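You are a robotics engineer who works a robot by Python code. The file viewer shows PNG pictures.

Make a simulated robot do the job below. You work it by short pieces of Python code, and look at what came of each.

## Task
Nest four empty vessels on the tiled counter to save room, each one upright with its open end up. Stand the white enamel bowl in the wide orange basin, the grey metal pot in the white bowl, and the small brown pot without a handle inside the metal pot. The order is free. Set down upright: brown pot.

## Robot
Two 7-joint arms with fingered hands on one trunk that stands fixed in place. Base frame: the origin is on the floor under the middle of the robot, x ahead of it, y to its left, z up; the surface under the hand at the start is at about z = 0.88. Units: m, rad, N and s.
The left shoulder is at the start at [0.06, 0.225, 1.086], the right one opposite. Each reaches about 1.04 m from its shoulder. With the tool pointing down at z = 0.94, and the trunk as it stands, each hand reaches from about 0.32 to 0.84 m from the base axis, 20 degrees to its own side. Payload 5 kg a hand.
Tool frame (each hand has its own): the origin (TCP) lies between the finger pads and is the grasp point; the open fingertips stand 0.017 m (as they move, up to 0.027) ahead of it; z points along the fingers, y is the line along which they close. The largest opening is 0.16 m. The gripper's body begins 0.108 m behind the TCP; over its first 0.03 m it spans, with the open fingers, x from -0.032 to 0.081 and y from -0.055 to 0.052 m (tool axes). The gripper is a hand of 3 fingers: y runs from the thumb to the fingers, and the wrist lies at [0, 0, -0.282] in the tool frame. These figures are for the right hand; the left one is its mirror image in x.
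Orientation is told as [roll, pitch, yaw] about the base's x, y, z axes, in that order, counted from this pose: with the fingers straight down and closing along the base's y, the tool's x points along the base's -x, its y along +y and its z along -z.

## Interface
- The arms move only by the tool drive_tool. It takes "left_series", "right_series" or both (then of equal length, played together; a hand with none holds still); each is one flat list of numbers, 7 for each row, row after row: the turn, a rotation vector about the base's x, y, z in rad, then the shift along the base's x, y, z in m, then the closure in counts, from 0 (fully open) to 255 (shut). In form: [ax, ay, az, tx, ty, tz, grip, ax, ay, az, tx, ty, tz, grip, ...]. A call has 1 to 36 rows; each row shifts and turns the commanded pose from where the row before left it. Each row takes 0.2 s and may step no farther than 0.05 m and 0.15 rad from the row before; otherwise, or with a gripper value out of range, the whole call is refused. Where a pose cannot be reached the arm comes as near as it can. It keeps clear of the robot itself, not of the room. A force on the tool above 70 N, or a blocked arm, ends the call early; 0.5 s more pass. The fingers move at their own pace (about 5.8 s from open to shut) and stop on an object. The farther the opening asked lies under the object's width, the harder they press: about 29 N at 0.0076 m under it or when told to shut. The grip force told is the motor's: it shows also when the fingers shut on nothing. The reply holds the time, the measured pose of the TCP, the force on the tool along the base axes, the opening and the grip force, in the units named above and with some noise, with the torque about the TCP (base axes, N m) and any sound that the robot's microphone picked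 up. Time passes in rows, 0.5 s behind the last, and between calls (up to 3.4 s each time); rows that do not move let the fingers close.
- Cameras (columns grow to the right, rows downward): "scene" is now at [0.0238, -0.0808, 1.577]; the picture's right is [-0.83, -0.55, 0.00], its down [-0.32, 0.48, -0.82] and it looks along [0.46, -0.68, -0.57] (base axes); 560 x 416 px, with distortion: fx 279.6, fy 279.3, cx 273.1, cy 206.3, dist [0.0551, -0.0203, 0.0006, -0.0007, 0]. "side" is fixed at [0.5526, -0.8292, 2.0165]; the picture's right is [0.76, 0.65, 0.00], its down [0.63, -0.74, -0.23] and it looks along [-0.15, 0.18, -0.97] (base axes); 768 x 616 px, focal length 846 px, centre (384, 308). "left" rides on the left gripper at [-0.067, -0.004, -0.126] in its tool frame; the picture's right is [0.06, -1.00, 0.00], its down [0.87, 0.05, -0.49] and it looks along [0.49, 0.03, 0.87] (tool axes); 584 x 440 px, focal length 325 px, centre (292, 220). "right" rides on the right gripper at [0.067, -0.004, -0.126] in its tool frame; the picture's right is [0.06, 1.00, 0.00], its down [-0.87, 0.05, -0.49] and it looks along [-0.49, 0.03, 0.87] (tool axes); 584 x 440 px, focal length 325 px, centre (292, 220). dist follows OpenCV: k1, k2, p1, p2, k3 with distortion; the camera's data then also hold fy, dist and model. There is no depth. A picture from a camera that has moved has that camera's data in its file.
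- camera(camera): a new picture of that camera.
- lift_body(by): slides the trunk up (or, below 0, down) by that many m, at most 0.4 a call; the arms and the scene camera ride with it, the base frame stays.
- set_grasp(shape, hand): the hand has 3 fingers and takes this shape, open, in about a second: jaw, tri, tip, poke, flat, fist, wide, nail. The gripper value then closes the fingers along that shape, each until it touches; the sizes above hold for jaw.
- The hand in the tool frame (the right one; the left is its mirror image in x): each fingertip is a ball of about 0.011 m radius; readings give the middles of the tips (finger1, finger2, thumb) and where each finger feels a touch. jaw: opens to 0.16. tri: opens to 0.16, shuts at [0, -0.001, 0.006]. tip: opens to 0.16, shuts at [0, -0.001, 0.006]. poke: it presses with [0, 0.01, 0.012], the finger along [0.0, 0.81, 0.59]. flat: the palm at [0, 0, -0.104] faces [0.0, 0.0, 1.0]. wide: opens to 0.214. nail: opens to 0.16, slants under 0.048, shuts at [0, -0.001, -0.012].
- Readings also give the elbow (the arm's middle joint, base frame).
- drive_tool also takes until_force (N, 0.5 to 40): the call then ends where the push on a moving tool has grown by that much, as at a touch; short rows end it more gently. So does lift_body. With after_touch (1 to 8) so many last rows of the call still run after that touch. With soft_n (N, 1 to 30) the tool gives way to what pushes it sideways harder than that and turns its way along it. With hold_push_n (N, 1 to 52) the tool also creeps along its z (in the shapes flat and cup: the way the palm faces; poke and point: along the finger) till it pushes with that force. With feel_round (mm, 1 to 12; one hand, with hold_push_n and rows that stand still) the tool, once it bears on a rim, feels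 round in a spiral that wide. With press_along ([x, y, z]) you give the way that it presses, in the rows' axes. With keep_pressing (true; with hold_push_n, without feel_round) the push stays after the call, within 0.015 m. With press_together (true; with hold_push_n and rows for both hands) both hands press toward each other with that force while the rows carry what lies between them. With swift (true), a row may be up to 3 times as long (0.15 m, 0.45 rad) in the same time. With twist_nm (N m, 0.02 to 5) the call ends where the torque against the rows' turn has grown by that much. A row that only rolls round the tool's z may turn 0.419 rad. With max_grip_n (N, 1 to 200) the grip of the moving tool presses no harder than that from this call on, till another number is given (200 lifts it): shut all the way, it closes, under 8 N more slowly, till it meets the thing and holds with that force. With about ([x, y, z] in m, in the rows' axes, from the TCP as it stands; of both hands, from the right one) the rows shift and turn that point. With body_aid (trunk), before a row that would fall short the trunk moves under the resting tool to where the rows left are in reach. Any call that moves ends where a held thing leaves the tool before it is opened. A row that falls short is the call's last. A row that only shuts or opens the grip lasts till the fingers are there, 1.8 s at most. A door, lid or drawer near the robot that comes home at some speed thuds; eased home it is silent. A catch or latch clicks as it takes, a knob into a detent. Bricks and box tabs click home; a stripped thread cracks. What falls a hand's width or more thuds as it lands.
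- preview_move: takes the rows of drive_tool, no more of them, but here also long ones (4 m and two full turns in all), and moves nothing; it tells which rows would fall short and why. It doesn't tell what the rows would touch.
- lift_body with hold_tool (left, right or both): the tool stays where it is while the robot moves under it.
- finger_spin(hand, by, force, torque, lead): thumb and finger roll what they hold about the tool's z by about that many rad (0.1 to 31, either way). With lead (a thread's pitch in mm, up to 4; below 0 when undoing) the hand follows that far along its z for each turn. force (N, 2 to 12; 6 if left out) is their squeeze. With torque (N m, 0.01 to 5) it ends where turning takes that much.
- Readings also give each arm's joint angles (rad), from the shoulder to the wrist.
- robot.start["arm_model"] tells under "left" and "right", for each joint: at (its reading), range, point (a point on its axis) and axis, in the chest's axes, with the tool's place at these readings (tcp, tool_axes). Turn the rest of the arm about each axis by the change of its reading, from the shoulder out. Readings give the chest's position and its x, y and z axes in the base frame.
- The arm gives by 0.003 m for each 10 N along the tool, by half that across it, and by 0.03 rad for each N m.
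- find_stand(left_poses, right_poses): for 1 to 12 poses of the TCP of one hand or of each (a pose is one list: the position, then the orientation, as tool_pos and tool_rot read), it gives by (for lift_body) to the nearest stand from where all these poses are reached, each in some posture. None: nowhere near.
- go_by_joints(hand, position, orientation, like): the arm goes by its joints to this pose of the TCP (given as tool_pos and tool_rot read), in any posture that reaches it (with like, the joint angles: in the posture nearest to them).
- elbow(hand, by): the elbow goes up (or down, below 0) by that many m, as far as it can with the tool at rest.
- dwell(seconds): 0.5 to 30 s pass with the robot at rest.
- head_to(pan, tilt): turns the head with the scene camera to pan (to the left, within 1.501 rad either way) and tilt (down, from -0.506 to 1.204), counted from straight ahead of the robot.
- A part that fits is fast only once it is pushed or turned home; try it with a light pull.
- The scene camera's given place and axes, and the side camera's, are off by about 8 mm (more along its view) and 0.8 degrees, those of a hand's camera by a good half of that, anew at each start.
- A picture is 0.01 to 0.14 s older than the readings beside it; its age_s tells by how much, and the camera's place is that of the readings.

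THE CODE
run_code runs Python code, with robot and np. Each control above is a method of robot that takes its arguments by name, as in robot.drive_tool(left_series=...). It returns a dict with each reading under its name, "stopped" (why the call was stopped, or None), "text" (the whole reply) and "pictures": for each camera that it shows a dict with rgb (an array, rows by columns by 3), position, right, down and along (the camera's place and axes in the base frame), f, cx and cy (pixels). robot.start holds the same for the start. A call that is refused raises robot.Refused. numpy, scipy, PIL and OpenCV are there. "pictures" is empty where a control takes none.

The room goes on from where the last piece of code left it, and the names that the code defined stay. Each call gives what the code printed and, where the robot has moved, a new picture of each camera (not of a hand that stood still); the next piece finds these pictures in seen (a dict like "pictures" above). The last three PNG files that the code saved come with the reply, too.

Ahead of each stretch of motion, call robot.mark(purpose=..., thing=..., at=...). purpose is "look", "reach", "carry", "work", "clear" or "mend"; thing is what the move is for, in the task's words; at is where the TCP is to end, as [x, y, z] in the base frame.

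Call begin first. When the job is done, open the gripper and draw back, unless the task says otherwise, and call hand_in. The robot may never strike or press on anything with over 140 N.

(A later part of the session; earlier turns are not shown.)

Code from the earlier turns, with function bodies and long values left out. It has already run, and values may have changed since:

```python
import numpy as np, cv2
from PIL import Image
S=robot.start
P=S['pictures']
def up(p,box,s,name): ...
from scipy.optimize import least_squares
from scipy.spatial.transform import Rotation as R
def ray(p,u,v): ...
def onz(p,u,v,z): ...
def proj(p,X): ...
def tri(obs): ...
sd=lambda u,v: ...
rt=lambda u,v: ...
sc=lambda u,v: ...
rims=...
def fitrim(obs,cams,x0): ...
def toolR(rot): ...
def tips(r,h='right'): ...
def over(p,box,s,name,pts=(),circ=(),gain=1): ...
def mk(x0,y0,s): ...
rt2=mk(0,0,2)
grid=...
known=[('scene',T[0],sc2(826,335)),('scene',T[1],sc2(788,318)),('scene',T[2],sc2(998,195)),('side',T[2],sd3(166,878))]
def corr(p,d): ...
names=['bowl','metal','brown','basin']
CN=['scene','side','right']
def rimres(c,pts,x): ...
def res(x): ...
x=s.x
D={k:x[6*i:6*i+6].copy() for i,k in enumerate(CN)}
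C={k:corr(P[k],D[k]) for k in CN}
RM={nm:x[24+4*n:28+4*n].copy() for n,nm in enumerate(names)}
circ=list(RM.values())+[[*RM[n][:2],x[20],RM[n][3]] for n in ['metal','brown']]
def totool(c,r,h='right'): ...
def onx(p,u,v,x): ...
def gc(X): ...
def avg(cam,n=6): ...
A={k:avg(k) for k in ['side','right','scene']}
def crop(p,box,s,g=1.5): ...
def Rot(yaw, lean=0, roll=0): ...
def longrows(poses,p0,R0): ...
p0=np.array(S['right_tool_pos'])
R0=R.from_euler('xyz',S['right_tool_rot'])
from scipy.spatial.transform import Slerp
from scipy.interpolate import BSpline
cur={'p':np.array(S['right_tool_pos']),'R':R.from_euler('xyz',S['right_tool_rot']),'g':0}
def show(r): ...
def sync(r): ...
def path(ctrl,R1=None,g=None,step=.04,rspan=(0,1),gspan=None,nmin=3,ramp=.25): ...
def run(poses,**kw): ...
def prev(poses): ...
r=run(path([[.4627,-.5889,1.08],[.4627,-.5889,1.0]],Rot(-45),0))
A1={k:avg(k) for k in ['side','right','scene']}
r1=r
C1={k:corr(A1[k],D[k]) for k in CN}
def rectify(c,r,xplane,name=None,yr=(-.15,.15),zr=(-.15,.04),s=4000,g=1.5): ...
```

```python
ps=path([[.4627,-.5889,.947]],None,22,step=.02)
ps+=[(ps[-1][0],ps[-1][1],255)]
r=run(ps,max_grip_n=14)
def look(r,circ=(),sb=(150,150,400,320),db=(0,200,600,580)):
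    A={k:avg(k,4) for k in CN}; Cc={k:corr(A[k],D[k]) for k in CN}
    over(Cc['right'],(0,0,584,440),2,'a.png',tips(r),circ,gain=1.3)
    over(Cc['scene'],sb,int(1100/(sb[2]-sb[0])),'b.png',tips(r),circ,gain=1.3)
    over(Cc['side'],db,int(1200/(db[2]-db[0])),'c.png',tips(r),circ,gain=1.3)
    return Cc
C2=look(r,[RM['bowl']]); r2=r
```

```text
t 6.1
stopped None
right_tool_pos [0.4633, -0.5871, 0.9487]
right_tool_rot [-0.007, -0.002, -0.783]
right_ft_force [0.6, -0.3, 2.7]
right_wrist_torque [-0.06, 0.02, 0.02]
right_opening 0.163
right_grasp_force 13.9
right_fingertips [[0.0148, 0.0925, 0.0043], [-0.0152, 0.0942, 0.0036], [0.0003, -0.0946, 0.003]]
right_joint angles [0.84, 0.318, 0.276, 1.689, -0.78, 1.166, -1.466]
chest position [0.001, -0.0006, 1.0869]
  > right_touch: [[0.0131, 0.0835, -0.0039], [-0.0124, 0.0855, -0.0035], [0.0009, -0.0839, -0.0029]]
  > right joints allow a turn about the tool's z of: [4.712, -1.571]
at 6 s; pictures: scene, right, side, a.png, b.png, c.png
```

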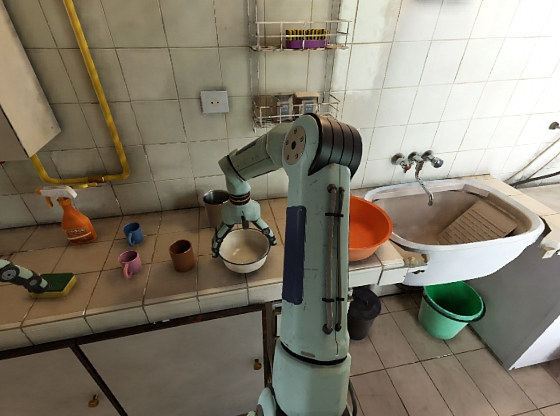

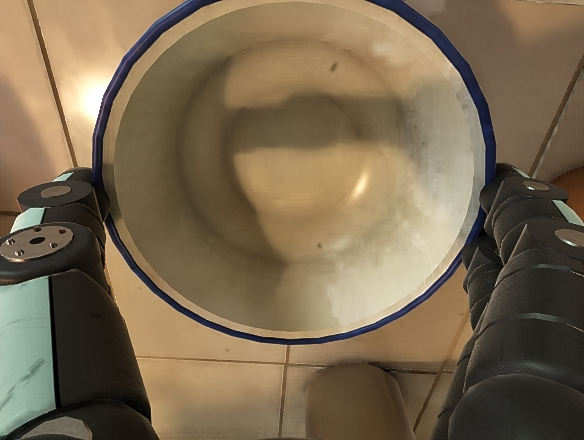

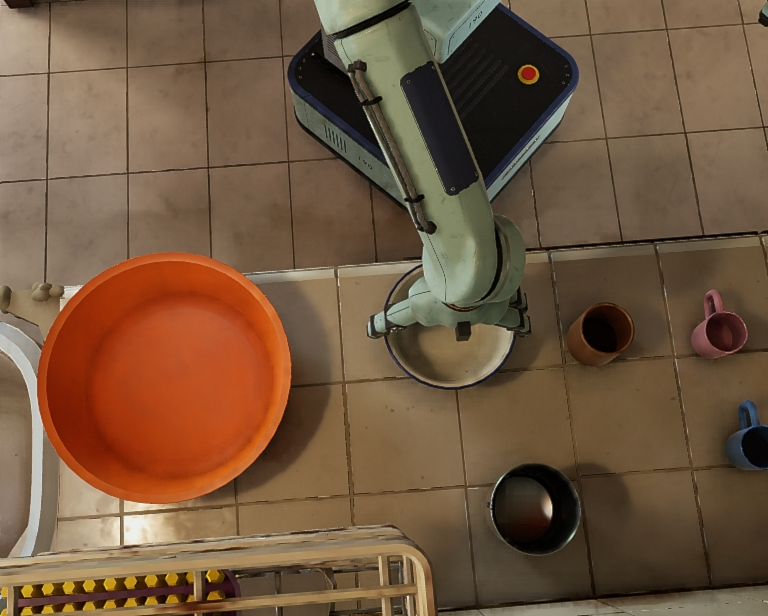

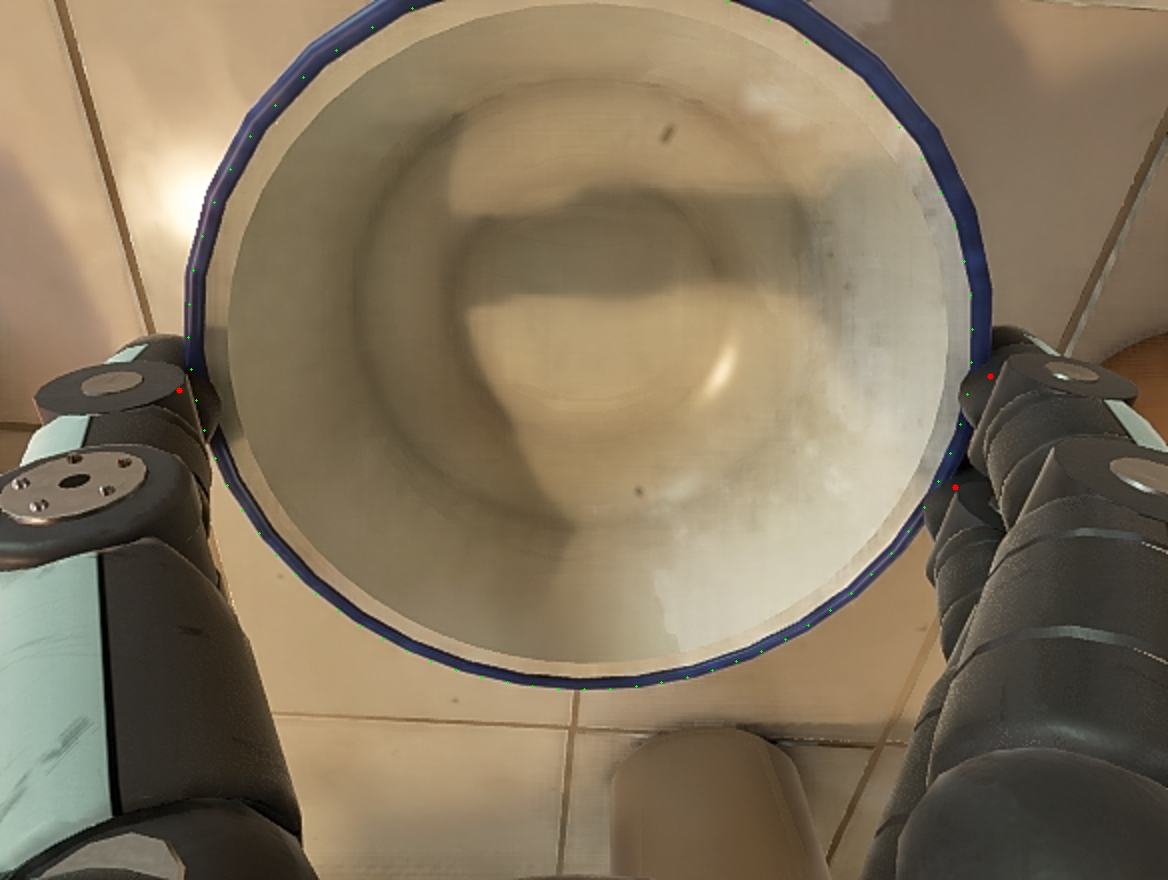

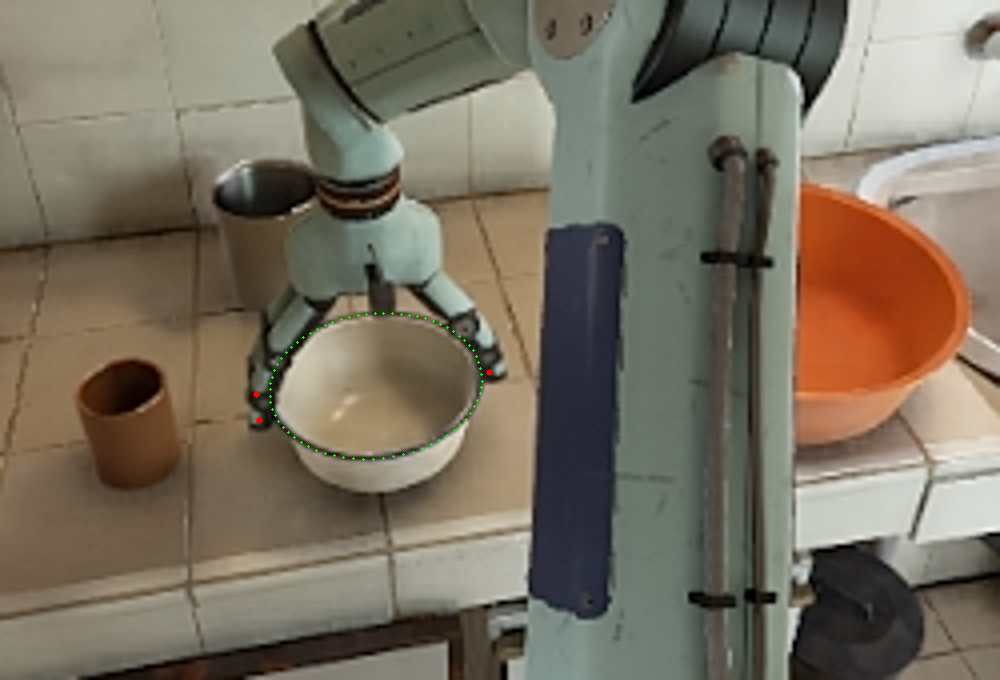

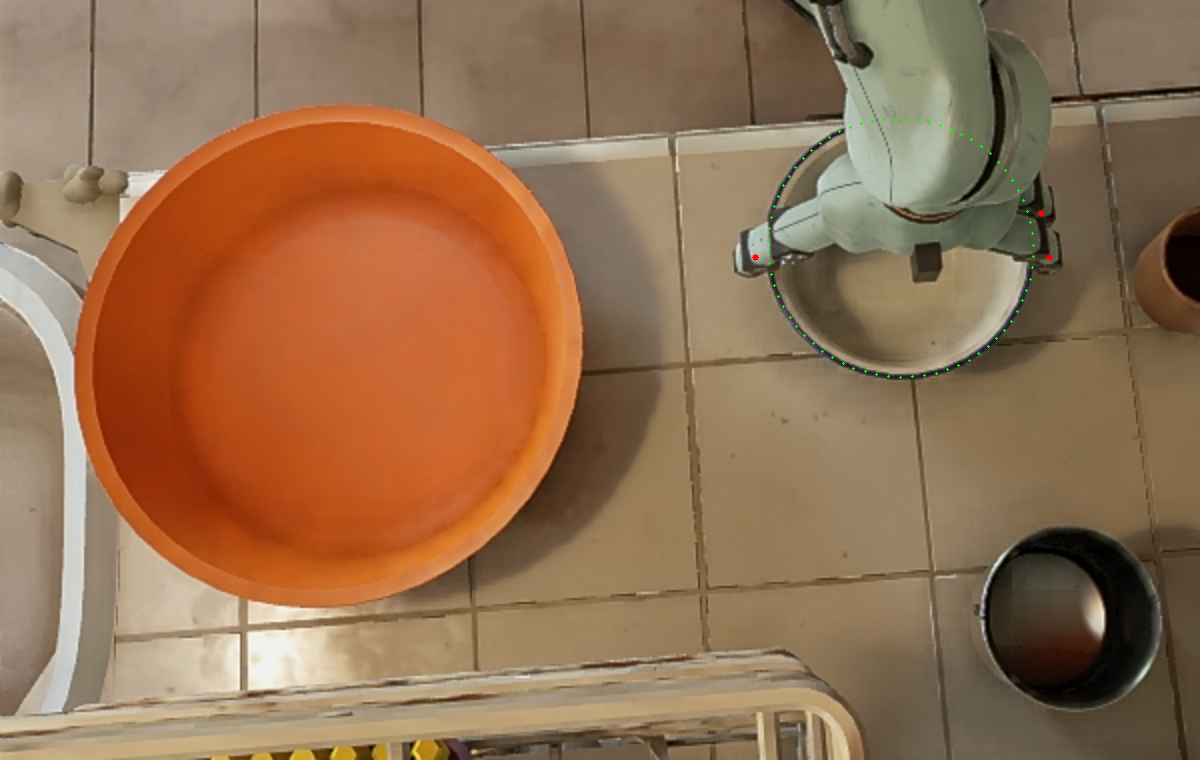

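```python
B0=np.array([.4627,-.5889]); BC=np.array([.2367,-.8713]); dd=(BC-B0)/np.linalg.norm(BC-B0)
robot.mark(purpose='carry',thing='white enamel bowl',at=[.2367,-.8713,.952])
ps=path([[*B0,1.085],[*(B0+.16*dd),1.085],[*(BC-.11*dd),1.085],[*BC,1.085],[*BC,.972]],None,255,step=.035)
prev(ps)
r=run(ps)
C3=look(r,[RM['basin'],[*r['right_tool_pos'][:2],r['right_tool_pos'][2]+.005,.0847]],sb=(200,130,450,300)); r3=r
```

```text
20 every row is in reach
right fingertips at the last pose, as now bent (base frame): [[0.293, -0.794, 0.968], [0.315, -0.814, 0.968], [0.17, -0.937, 0.97]]
t 7.3
stopped stopped in row 5 (right hand): the held thing left the tool; the commanded pose is now the measured one
right_tool_pos [0.4583, -0.5946, 1.0206]
right_tool_rot [-0.006, -0.002, -0.784]
right_ft_force [-0.3, 0.3, 1.1]
right_wrist_torque [0.04, 0.01, 0.01]
right_opening 0.1422
right_grasp_force 0.0
right_fingertips [[0.0155, 0.0827, 0.0065], [-0.015, 0.0829, 0.0066], [0.0001, -0.0845, 0.0048]]
right_joint angles [0.822, 0.241, 0.278, 1.597, -0.785, 1.358, -1.593]
chest position [0.0013, -0.001, 1.0868]
  > right joints allow a turn about the tool's z of: [4.712, -1.396]
  > stopped in row 5 (right hand): the held thing left the tool; the commanded pose is now the measured one
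at 13 s; pictures: scene, right, side, a.png, b.png, c.png
```

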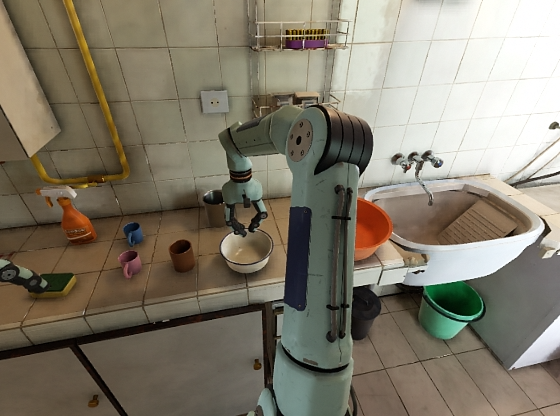

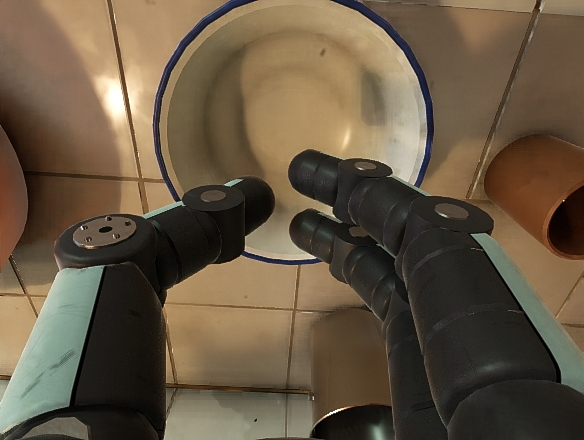

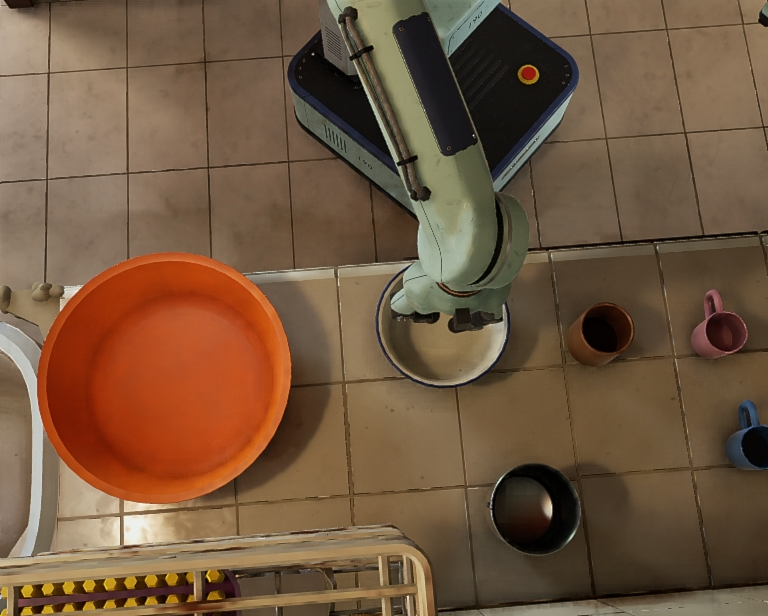

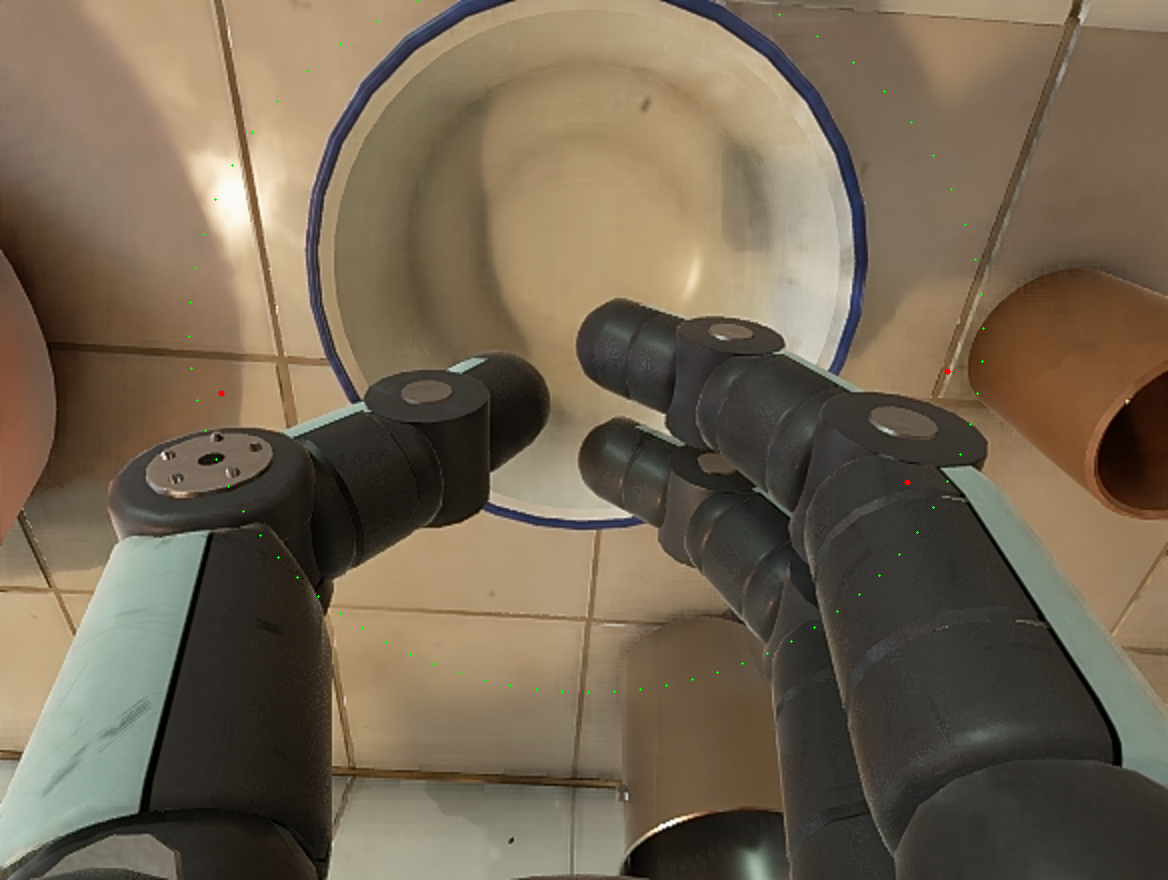

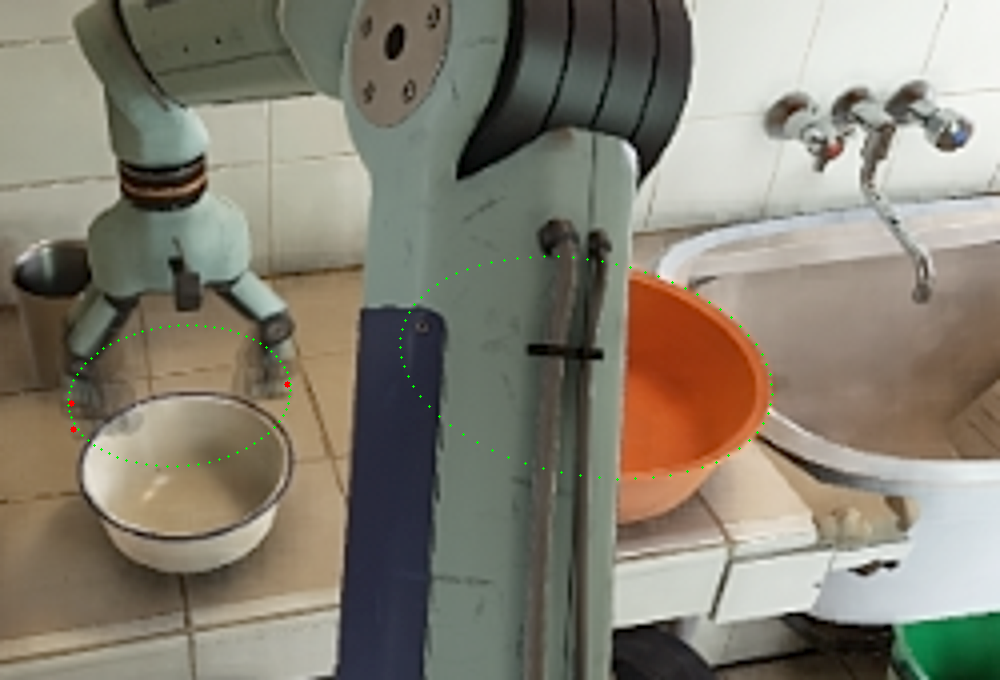

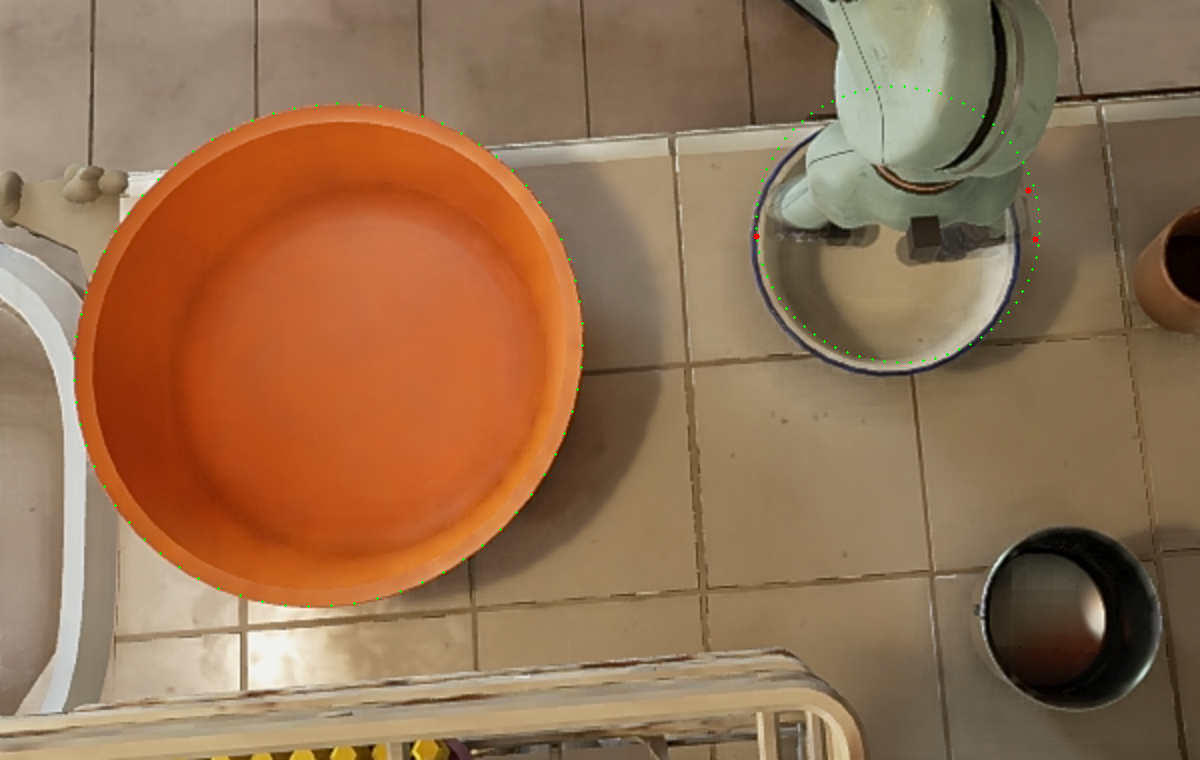

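```python
r=robot.camera(camera='right'); show(r); r3=r
A={k:avg(k,4) for k in CN}; C3={k:corr(A[k],D[k]) for k in CN}; A3=A
a=rectify(C3['scene'],r,.0,yr=(-.08,.08)); b=rectify(C3['scene'],r,.015,yr=(-.08,.08))
Image.fromarray(np.hstack([a,b])).save('a.png')
a=rectify(C3['right'],r,.012,yr=(-.08,.08),zr=(-.11,.04),g=2); b=rectify(C3['right'],r,.027,yr=(-.08,.08),zr=(-.11,.04),g=2)
Image.fromarray(np.hstack([a,b])).save('b.png')
over(C3['right'],(0,0,584,440),2,'c.png',tips(r),gain=2)
```

```text
t None
stopped None
right_tool_pos None
right_tool_rot None
right_ft_force None
right_wrist_torque None
right_opening None
right_grasp_force None
right_fingertips None
right_joint angles None
chest position None
  > taken
Traceback (most recent call last):
  File "code11", line 4, in <module>
    a=rectify(C3['scene'],r,.0,yr=(-.08,.08)); b=rectify(C3['scene'],r,.015,yr=(-.08,.08))
  File "code8", line 3, in rectify
    Rt=toolR(r['right_tool_rot']); p=np.array(r['right_tool_pos'])
             ~^^^^^^^^^^^^^^^^^^
KeyError: 'right_tool_rot'
at 13 s; pictures: none, as the robot has not moved
```

```python
r3={'right_tool_pos':[0.4583,-0.5946,1.0206],'right_tool_rot':[-0.006,-0.002,-0.784],'right_fingertips':[[0.015,0.011,0.006],[-0.015,0.011,0.006],[0,-0.012,0.005]]}
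print(totool(A3['right'],r3)['position'],totool(P['right'],S)['position'],totool(A1['right'],r1)['position'])
r=r3
a=rectify(C3['scene'],r,.0,yr=(-.08,.08)); b=rectify(C3['scene'],r,.015,yr=(-.08,.08))
Image.fromarray(np.hstack([a,b])).save('a.png')
a=rectify(C3['right'],r,.012,yr=(-.08,.08),zr=(-.11,.04),g=2); b=rectify(C3['right'],r,.027,yr=(-.08,.08),zr=(-.11,.04),g=2)
Image.fromarray(np.hstack([a,b])).save('b.png')
over(C3['right'],(0,0,584,440),2,'c.png',tips(r),gain=2)
```

```text
[ 0.0671 -0.003  -0.1259] [ 0.0658 -0.0029 -0.1264] [ 0.067  -0.0045 -0.1278]
at 13 s; pictures: a.png, b.png, c.png
```

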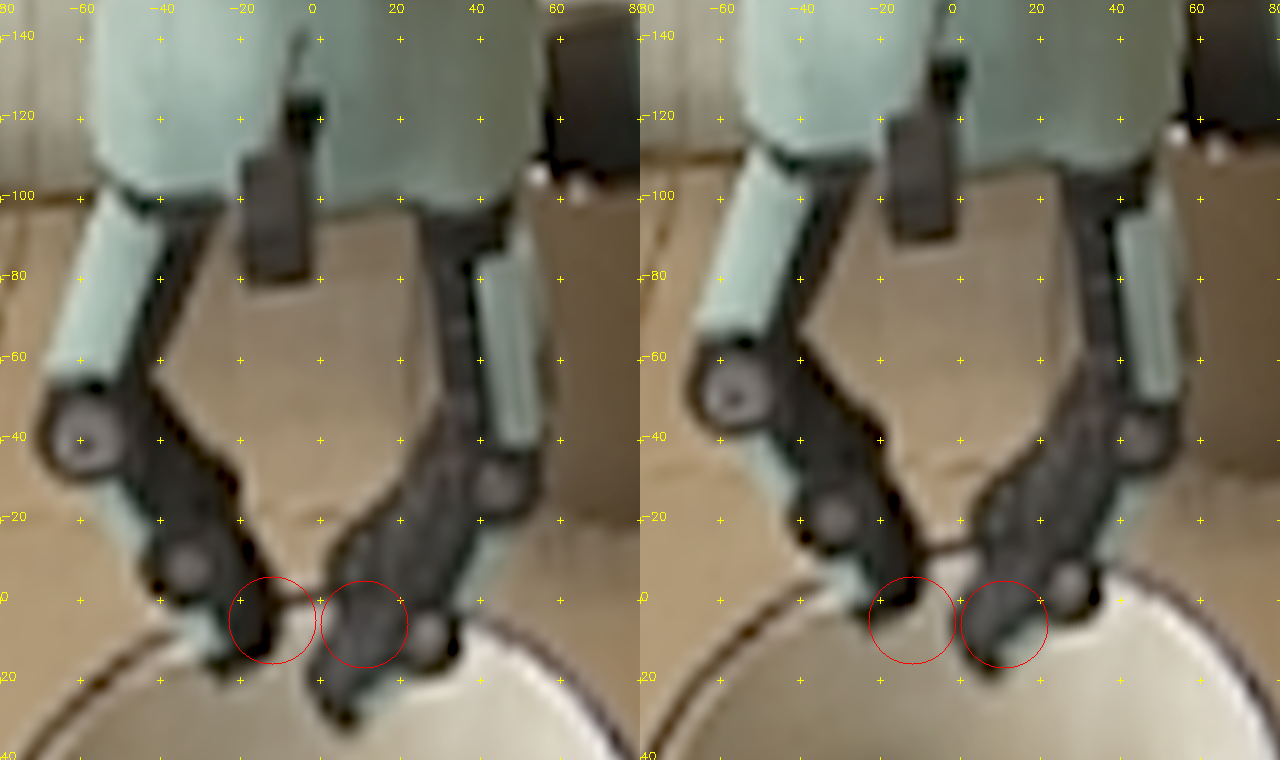

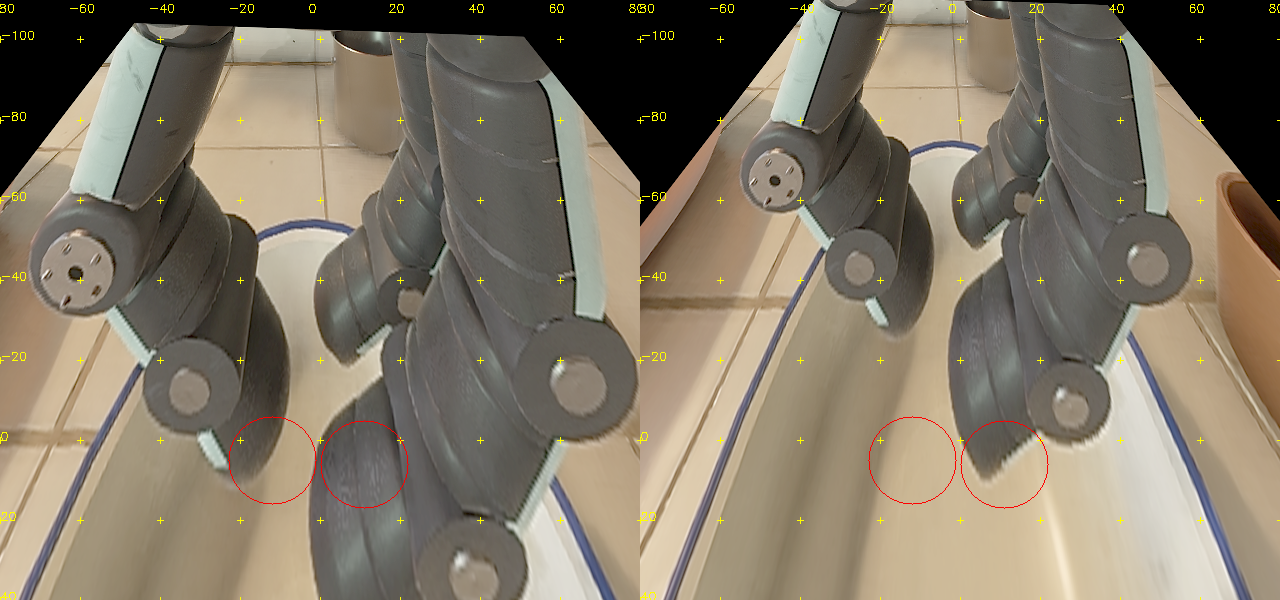

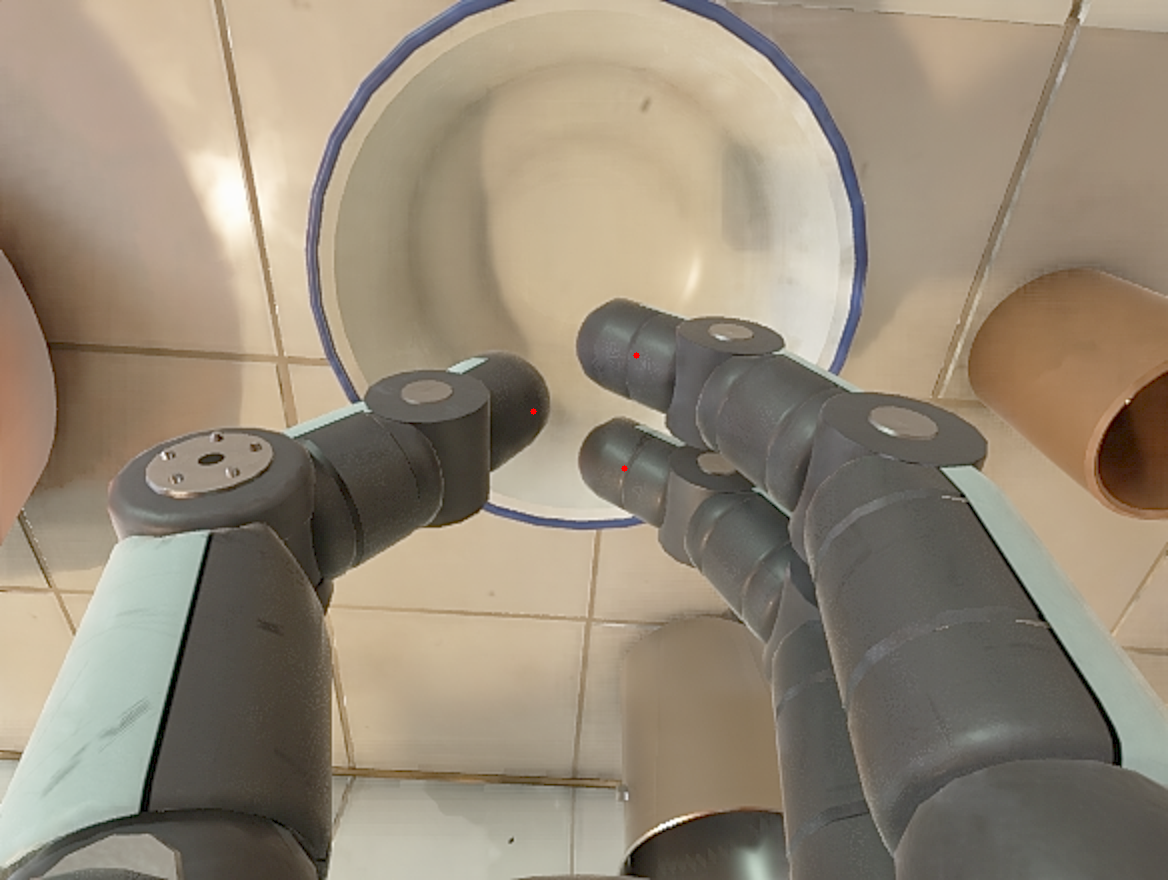

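```python
from scipy.ndimage import map_coordinates
def bluepts(c,rim,w=.012,n=48):
    im=c['rgb'].astype(float); bl=im[...,2]-im[...,0]; out=[]
    for a in np.linspace(0,2*np.pi,n,endpoint=False):
        rr=rim[3]+np.linspace(-w,w,81)
        uv=proj(c,np.c_[rim[0]+rr*np.cos(a),rim[1]+rr*np.sin(a),rim[2]+0*rr])
        if uv.min()<1 or uv[:,1].max()>im.shape[0]-2: continue
        b=map_coordinates(im[...,2]-im[...,1],[uv[:,1],uv[:,0]],order=1)
        if b.max()<3: continue
        wt=np.clip(b-b.max()*.3,0,None); out.append(tuple((uv*wt[:,None]).sum(0)/wt.sum()))
    return out
A2={k:dict(C2[k]) for k in CN}
def uncorr(q,d):
    p=dict(q); B2=np.array([q['right'],q['down'],q['along']]).T; B=B2@R.from_rotvec(d[:3]).as_matrix().T
    p['right'],p['down'],p['along']=B.T; p['position']=q['position']-B@d[3:6]; return p
A2={k:uncorr(C2[k],D[k]) for k in CN}
b2=np.array([.455,-.594,.954,.0847])
views=[dict(cam=k,p=P[k],grid=grid[k],rims={n:rims[n][k] for n in names if k in rims[n]}) for k in CN]
views[1]['rims']['bowl']=bluepts(C['side'],RM['bowl'],n=24); views[2]['rims']['bowl']=bluepts(C['right'],RM['bowl'],n=24)
views[1]['rims']['bowl2']=bluepts(C3['side'],b2,n=24)
sc4=mk(150,150,4)
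views[0]['rims']['basin']=list(rims['basin']['scene'])+[sc4(*a) for a in [(810,184),(940,368),(890,392),(830,400)]]
views+=[dict(cam='right',p=A1['right'],grid={(-2,0):rt2(243,379),(-2,1):rt2(297,632),(-1,1):rt2(575,647),(0,1):rt2(852,664),(0,0):rt2(937,422)},rims={'bowl':bluepts(C1['right'],RM['bowl'],.006,24)}),
 dict(cam='right',p=A2['right'],grid={(-1,1):rt2(572,728)},rims={'bowl':bluepts(C2['right'],RM['bowl'],.006,24)}),
 dict(cam='right',p=A3['right'],grid={(-2,0):rt2(283,358),(-1,1):rt2(587,621),(0,0):rt2(939,398)},rims={'bowl2':bluepts(C3['right'],b2,.009,24),'brown':[rt2(*a) for a in [(1160,358),(1120,388),(1093,430),(1085,470),(1100,505),(1140,518)]],'metal':[rt2(*a) for a in [(625,860),(670,823),(740,807)]]})]
names2=names+['bowl2']
def res2(x):
    r=[]
    for i,k in enumerate(CN):
        s=.55 if k=='right' else 1
        r+=list(x[6*i:6*i+6]/(s*np.array([.008,.008,.008,.005,.005,.008])))
    gx,gy,gz,ga,gp,gq=x[18:24]; r.append((gz-.88)/.004); r.append((x[26]-.953)/.002)
    e1=np.array([np.cos(ga),np.sin(ga),0]);e2=np.array([np.sin(ga),-np.cos(ga),0])
    for vi,v in enumerate(views):
        i=CN.index(v['cam']); d=x[6*i:6*i+6].copy()
        if vi>=2:
            n=x[44+6*(vi-2):50+6*(vi-2)]; d+=n; r+=list(n/np.array([.001]*3+[.0005]*3))
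        c=corr(v['p'],d)
        for (a,b),uv in v['grid'].items(): r+=list((proj(c,np.array([gx,gy,gz])+gp*a*e1+gq*b*e2)[0]-uv)/.8)
        for nm,pts in v['rims'].items():
            n=names2.index(nm); r+=list(np.array(rimres(c,pts,x[24+4*n:28+4*n]))/.8)
        if vi<2:
            for k,X,uv in known:
                if k==v['cam']: r+=list((proj(c,X)[0]-uv)/(1.5 if k=='scene' else 3))
    r+=[(x[42]-x[26])/1e-4,(x[43]-x[27])/1e-4]
    return r
s=least_squares(res2,np.r_[x[:40],b2,np.zeros(24)],loss='soft_l1',x_scale=.005); x2=s.x
print(x2[:18].reshape(3,6)); print(x2[18:24]); print(x2[24:44].reshape(5,4)); print(np.std(s.fun))
D={k:x2[6*i:6*i+6].copy() for i,k in enumerate(CN)}
RM={nm:x2[24+4*n:28+4*n].copy() for n,nm in enumerate(names2)}
C={k:corr(P[k],D[k]) for k in CN}; C1={k:corr(A1[k],D[k]) for k in CN}; C2={k:corr(A2[k],D[k]) for k in CN}; C3={k:corr(A3[k],D[k]) for k in CN}
cams={0:C['right'],1:C1['right'],2:C2['right']}
print('lip in',fitrim({0:[rt(*a) for a in [(235,300),(265,185),(340,118),(430,99),(340,503),(470,540)]],1:[rt2(*a) for a in [(316,280),(380,120),(590,22),(780,100),(864,280),(590,550)]],2:[rt2(*a) for a in [(229,340),(330,110),(590,5),(850,110),(948,340),(590,663)]]},cams,[.462,-.589,.95,.078]))
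print('crease',fitrim({0:[rt(*a) for a in [(300,290),(350,170),(450,134),(590,210),(632,310)]],1:[rt2(*a) for a in [(401,250),(450,130),(590,72),(470,410)]],2:[rt2(*a) for a in [(355,300),(430,140),(590,80),(810,290),(450,485),(590,527)]]},cams,[.462,-.589,.9,.06]))
bc=RM['bowl'][:2]
cc=[RM['bowl'],[*bc,.948,.079],[*bc,.925,.074],[*bc,.903,.067],[*bc,.881,.045]]
over(C['scene'],(205,215,285,285),12,'a.png',[],cc)
over(C3['right'],(0,0,584,440),2,'b.png',tips(r3),[RM['bowl2'],RM['brown'],RM['metal']],gain=1.6)
```

```text
[[-0.0086  0.0002  0.002   0.0093  0.0008  0.0008]
 [ 0.0025  0.0007  0.0004  0.0045 -0.0025  0.009 ]
 [-0.0001 -0.0034  0.001  -0.      0.0023 -0.0048]]
[ 0.6127 -0.5163  0.8799  0.783   0.1493  0.1493]
[[ 0.4639 -0.5876  0.9534  0.0845]
 [ 0.6841 -0.7039  0.9961  0.0516]
 [ 0.621  -0.4661  0.9602  0.0348]
 [ 0.2382 -0.8698  0.9758  0.1563]
 [ 0.4557 -0.5924  0.9534  0.0845]]
0.6082561613426
lip in (array([ 0.4644, -0.5878,  0.9508,  0.0787]), np.float64(0.0006192418340589171))
crease (array([ 0.4648, -0.589 ,  0.8977,  0.0684]), np.float64(0.0008258104642689314))
at 13 s; pictures: a.png, b.png
```

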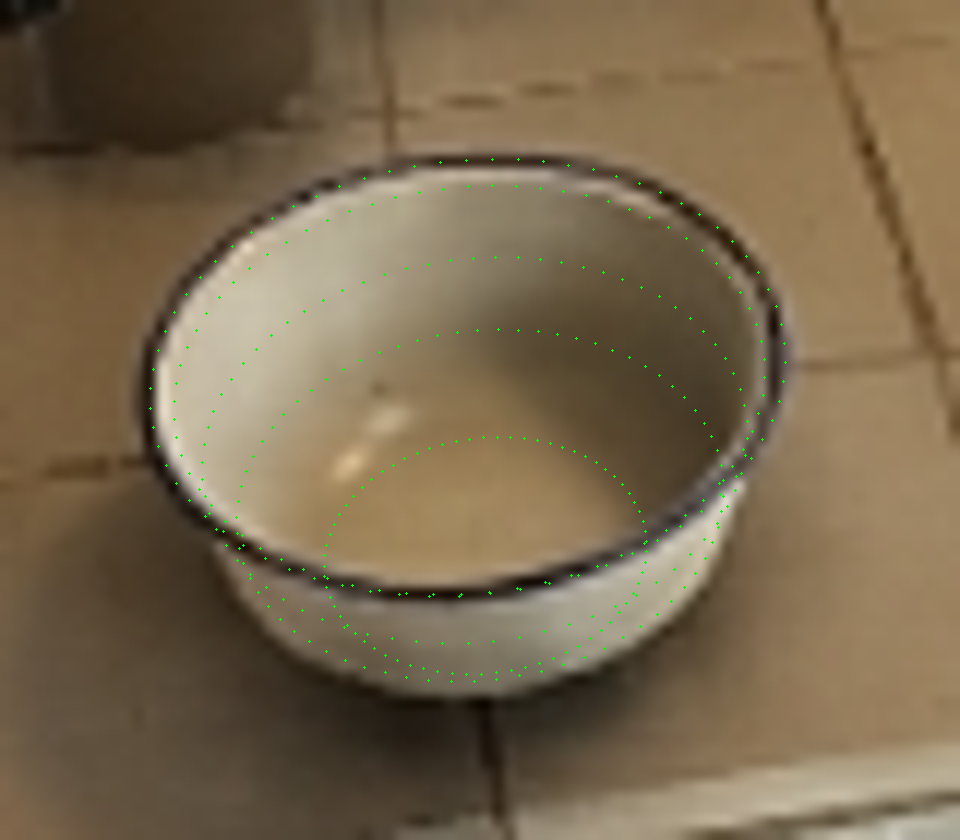

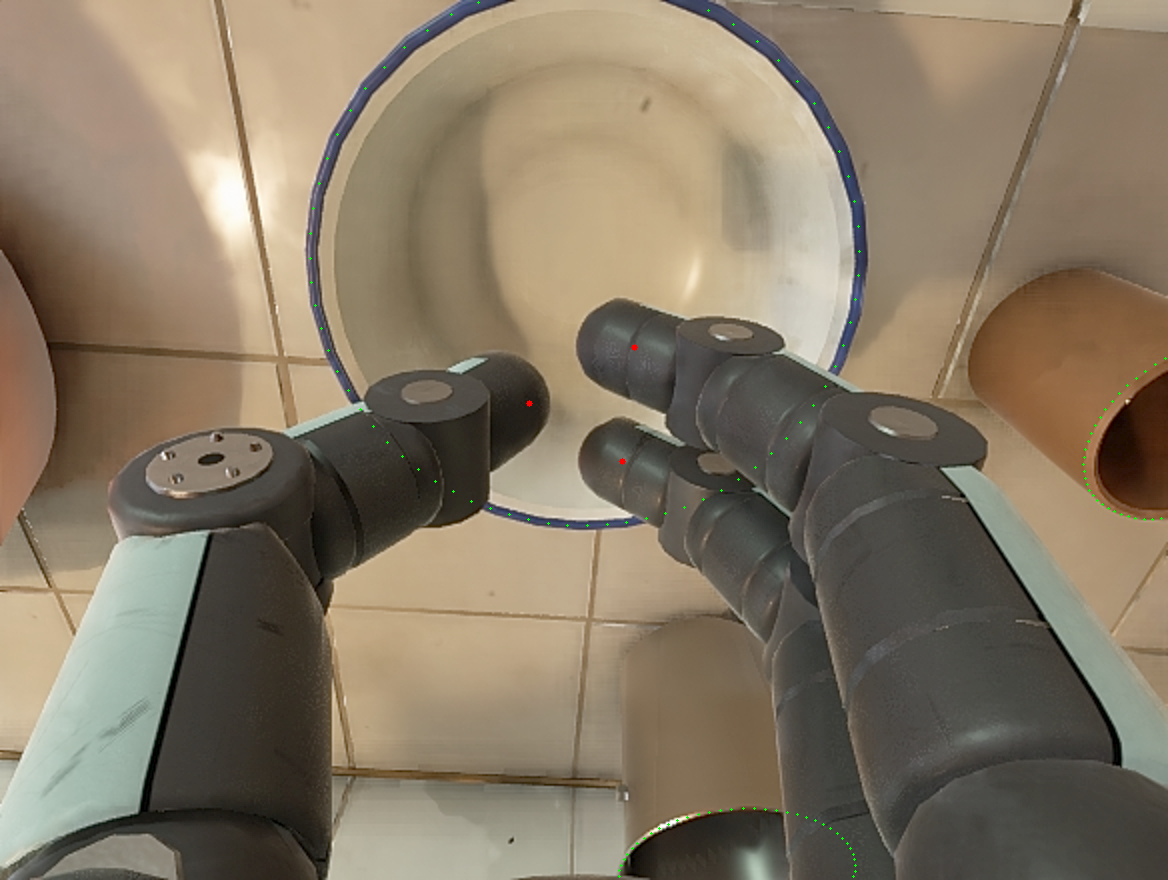

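```python
F0=np.diag([-1,1,-1.])
def tcp_for(pt,Rr,off=(0,-.001,.006)): return np.array(pt)-Rr.as_matrix()@F0@np.array(off)
def axis(Rr): return Rr.as_matrix()@F0@np.array([0,0,1.])
Rb=Rot(-90,0,18); b=RM['bowl2']
pg=tcp_for([b[0]-.0755,b[1],.932],Rb); print(pg)
robot.mark(purpose='mend',thing='white enamel bowl',at=[float(v) for v in pg])
r=robot.set_grasp(shape='jaw',hand='right'); cur['g']=0
cur['R']=Rot(-45)
ps=path([pg-.08*axis(Rb)+[.02,0,0],pg],Rb,205,step=.02); prev(ps)
ps+=[ps[-1]]
r=run(ps,max_grip_n=200)
```

```text
[ 0.3793 -0.5924  0.938 ]
9 every row is in reach
right fingertips at the last pose, as now bent (base frame): [[0.461, -0.576, 0.954], [0.462, -0.606, 0.954], [0.297, -0.592, 0.905]]
t 16.1
stopped None
right_tool_pos [0.3783, -0.5919, 0.9372]
right_tool_rot [0.308, -0.003, -1.568]
right_ft_force [0.3, -0.3, -0.7]
right_wrist_torque [-0.01, -0.02, 0.02]
right_opening 0.0347
right_grasp_force 0.1
right_fingertips [[0.0145, 0.0254, 0.006], [-0.0147, 0.0258, 0.0066], [0.0003, -0.0296, 0.005]]
right_joint angles [1.042, 0.065, 0.133, 2.084, -0.096, 0.616, -1.176]
chest position [0.0011, -0.0007, 1.0869]
  > right joints allow a turn about the tool's z of: [4.189, -1.92]
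at 16 s; pictures: scene, right, side
```

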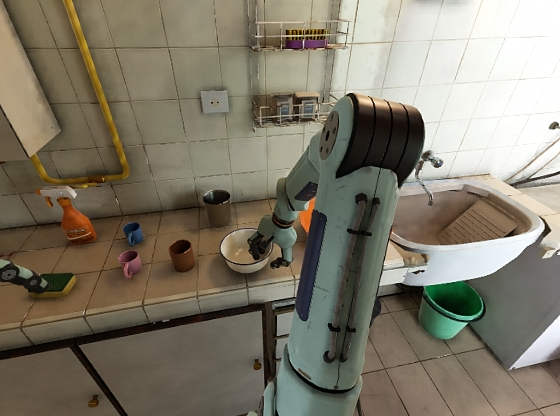

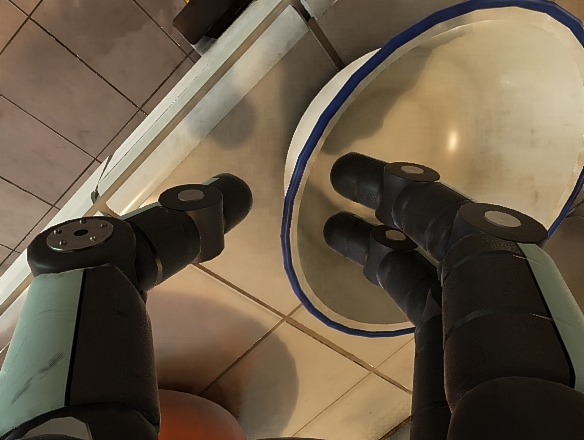

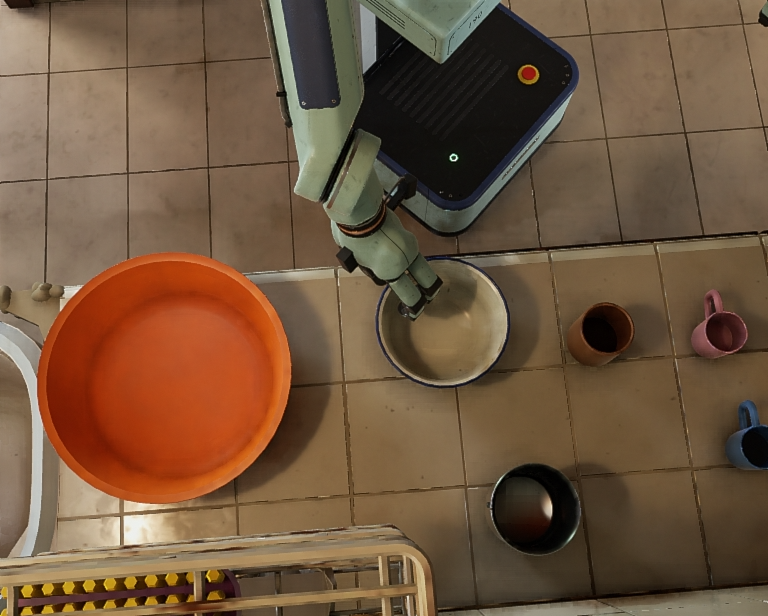

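```python
r4=r; A4={k:avg(k,3) for k in CN}
r=run([(cur['p'],cur['R'],255)]*2); r5=r
C5=look(r,[RM['bowl2']])
```

```text
t 18.1
stopped None
right_tool_pos [0.3785, -0.5918, 0.9371]
right_tool_rot [0.308, -0.003, -1.568]
right_ft_force [0.3, -0.2, 0.3]
right_wrist_torque [-0.01, -0.03, 0.03]
right_opening 0.0
right_grasp_force 28.9
right_fingertips [[0.0148, 0.0082, 0.0062], [-0.0151, 0.0089, 0.0063], [0.0005, -0.0098, 0.0043]]
right_joint angles [1.042, 0.065, 0.133, 2.084, -0.096, 0.618, -1.176]
chest position [0.0011, -0.0008, 1.0868]
  > right_mean force: [0.09, 0.14, 0.09]
  > right_touch: [[0.0166, 0.0018, 0.0052], [-0.0178, 0.0015, 0.0058], [-0.0005, -0.0026, 0.0054]]
  > right joints allow a turn about the tool's z of: [4.189, -1.92]
at 18 s; pictures: scene, right, side, a.png, b.png, c.png
```

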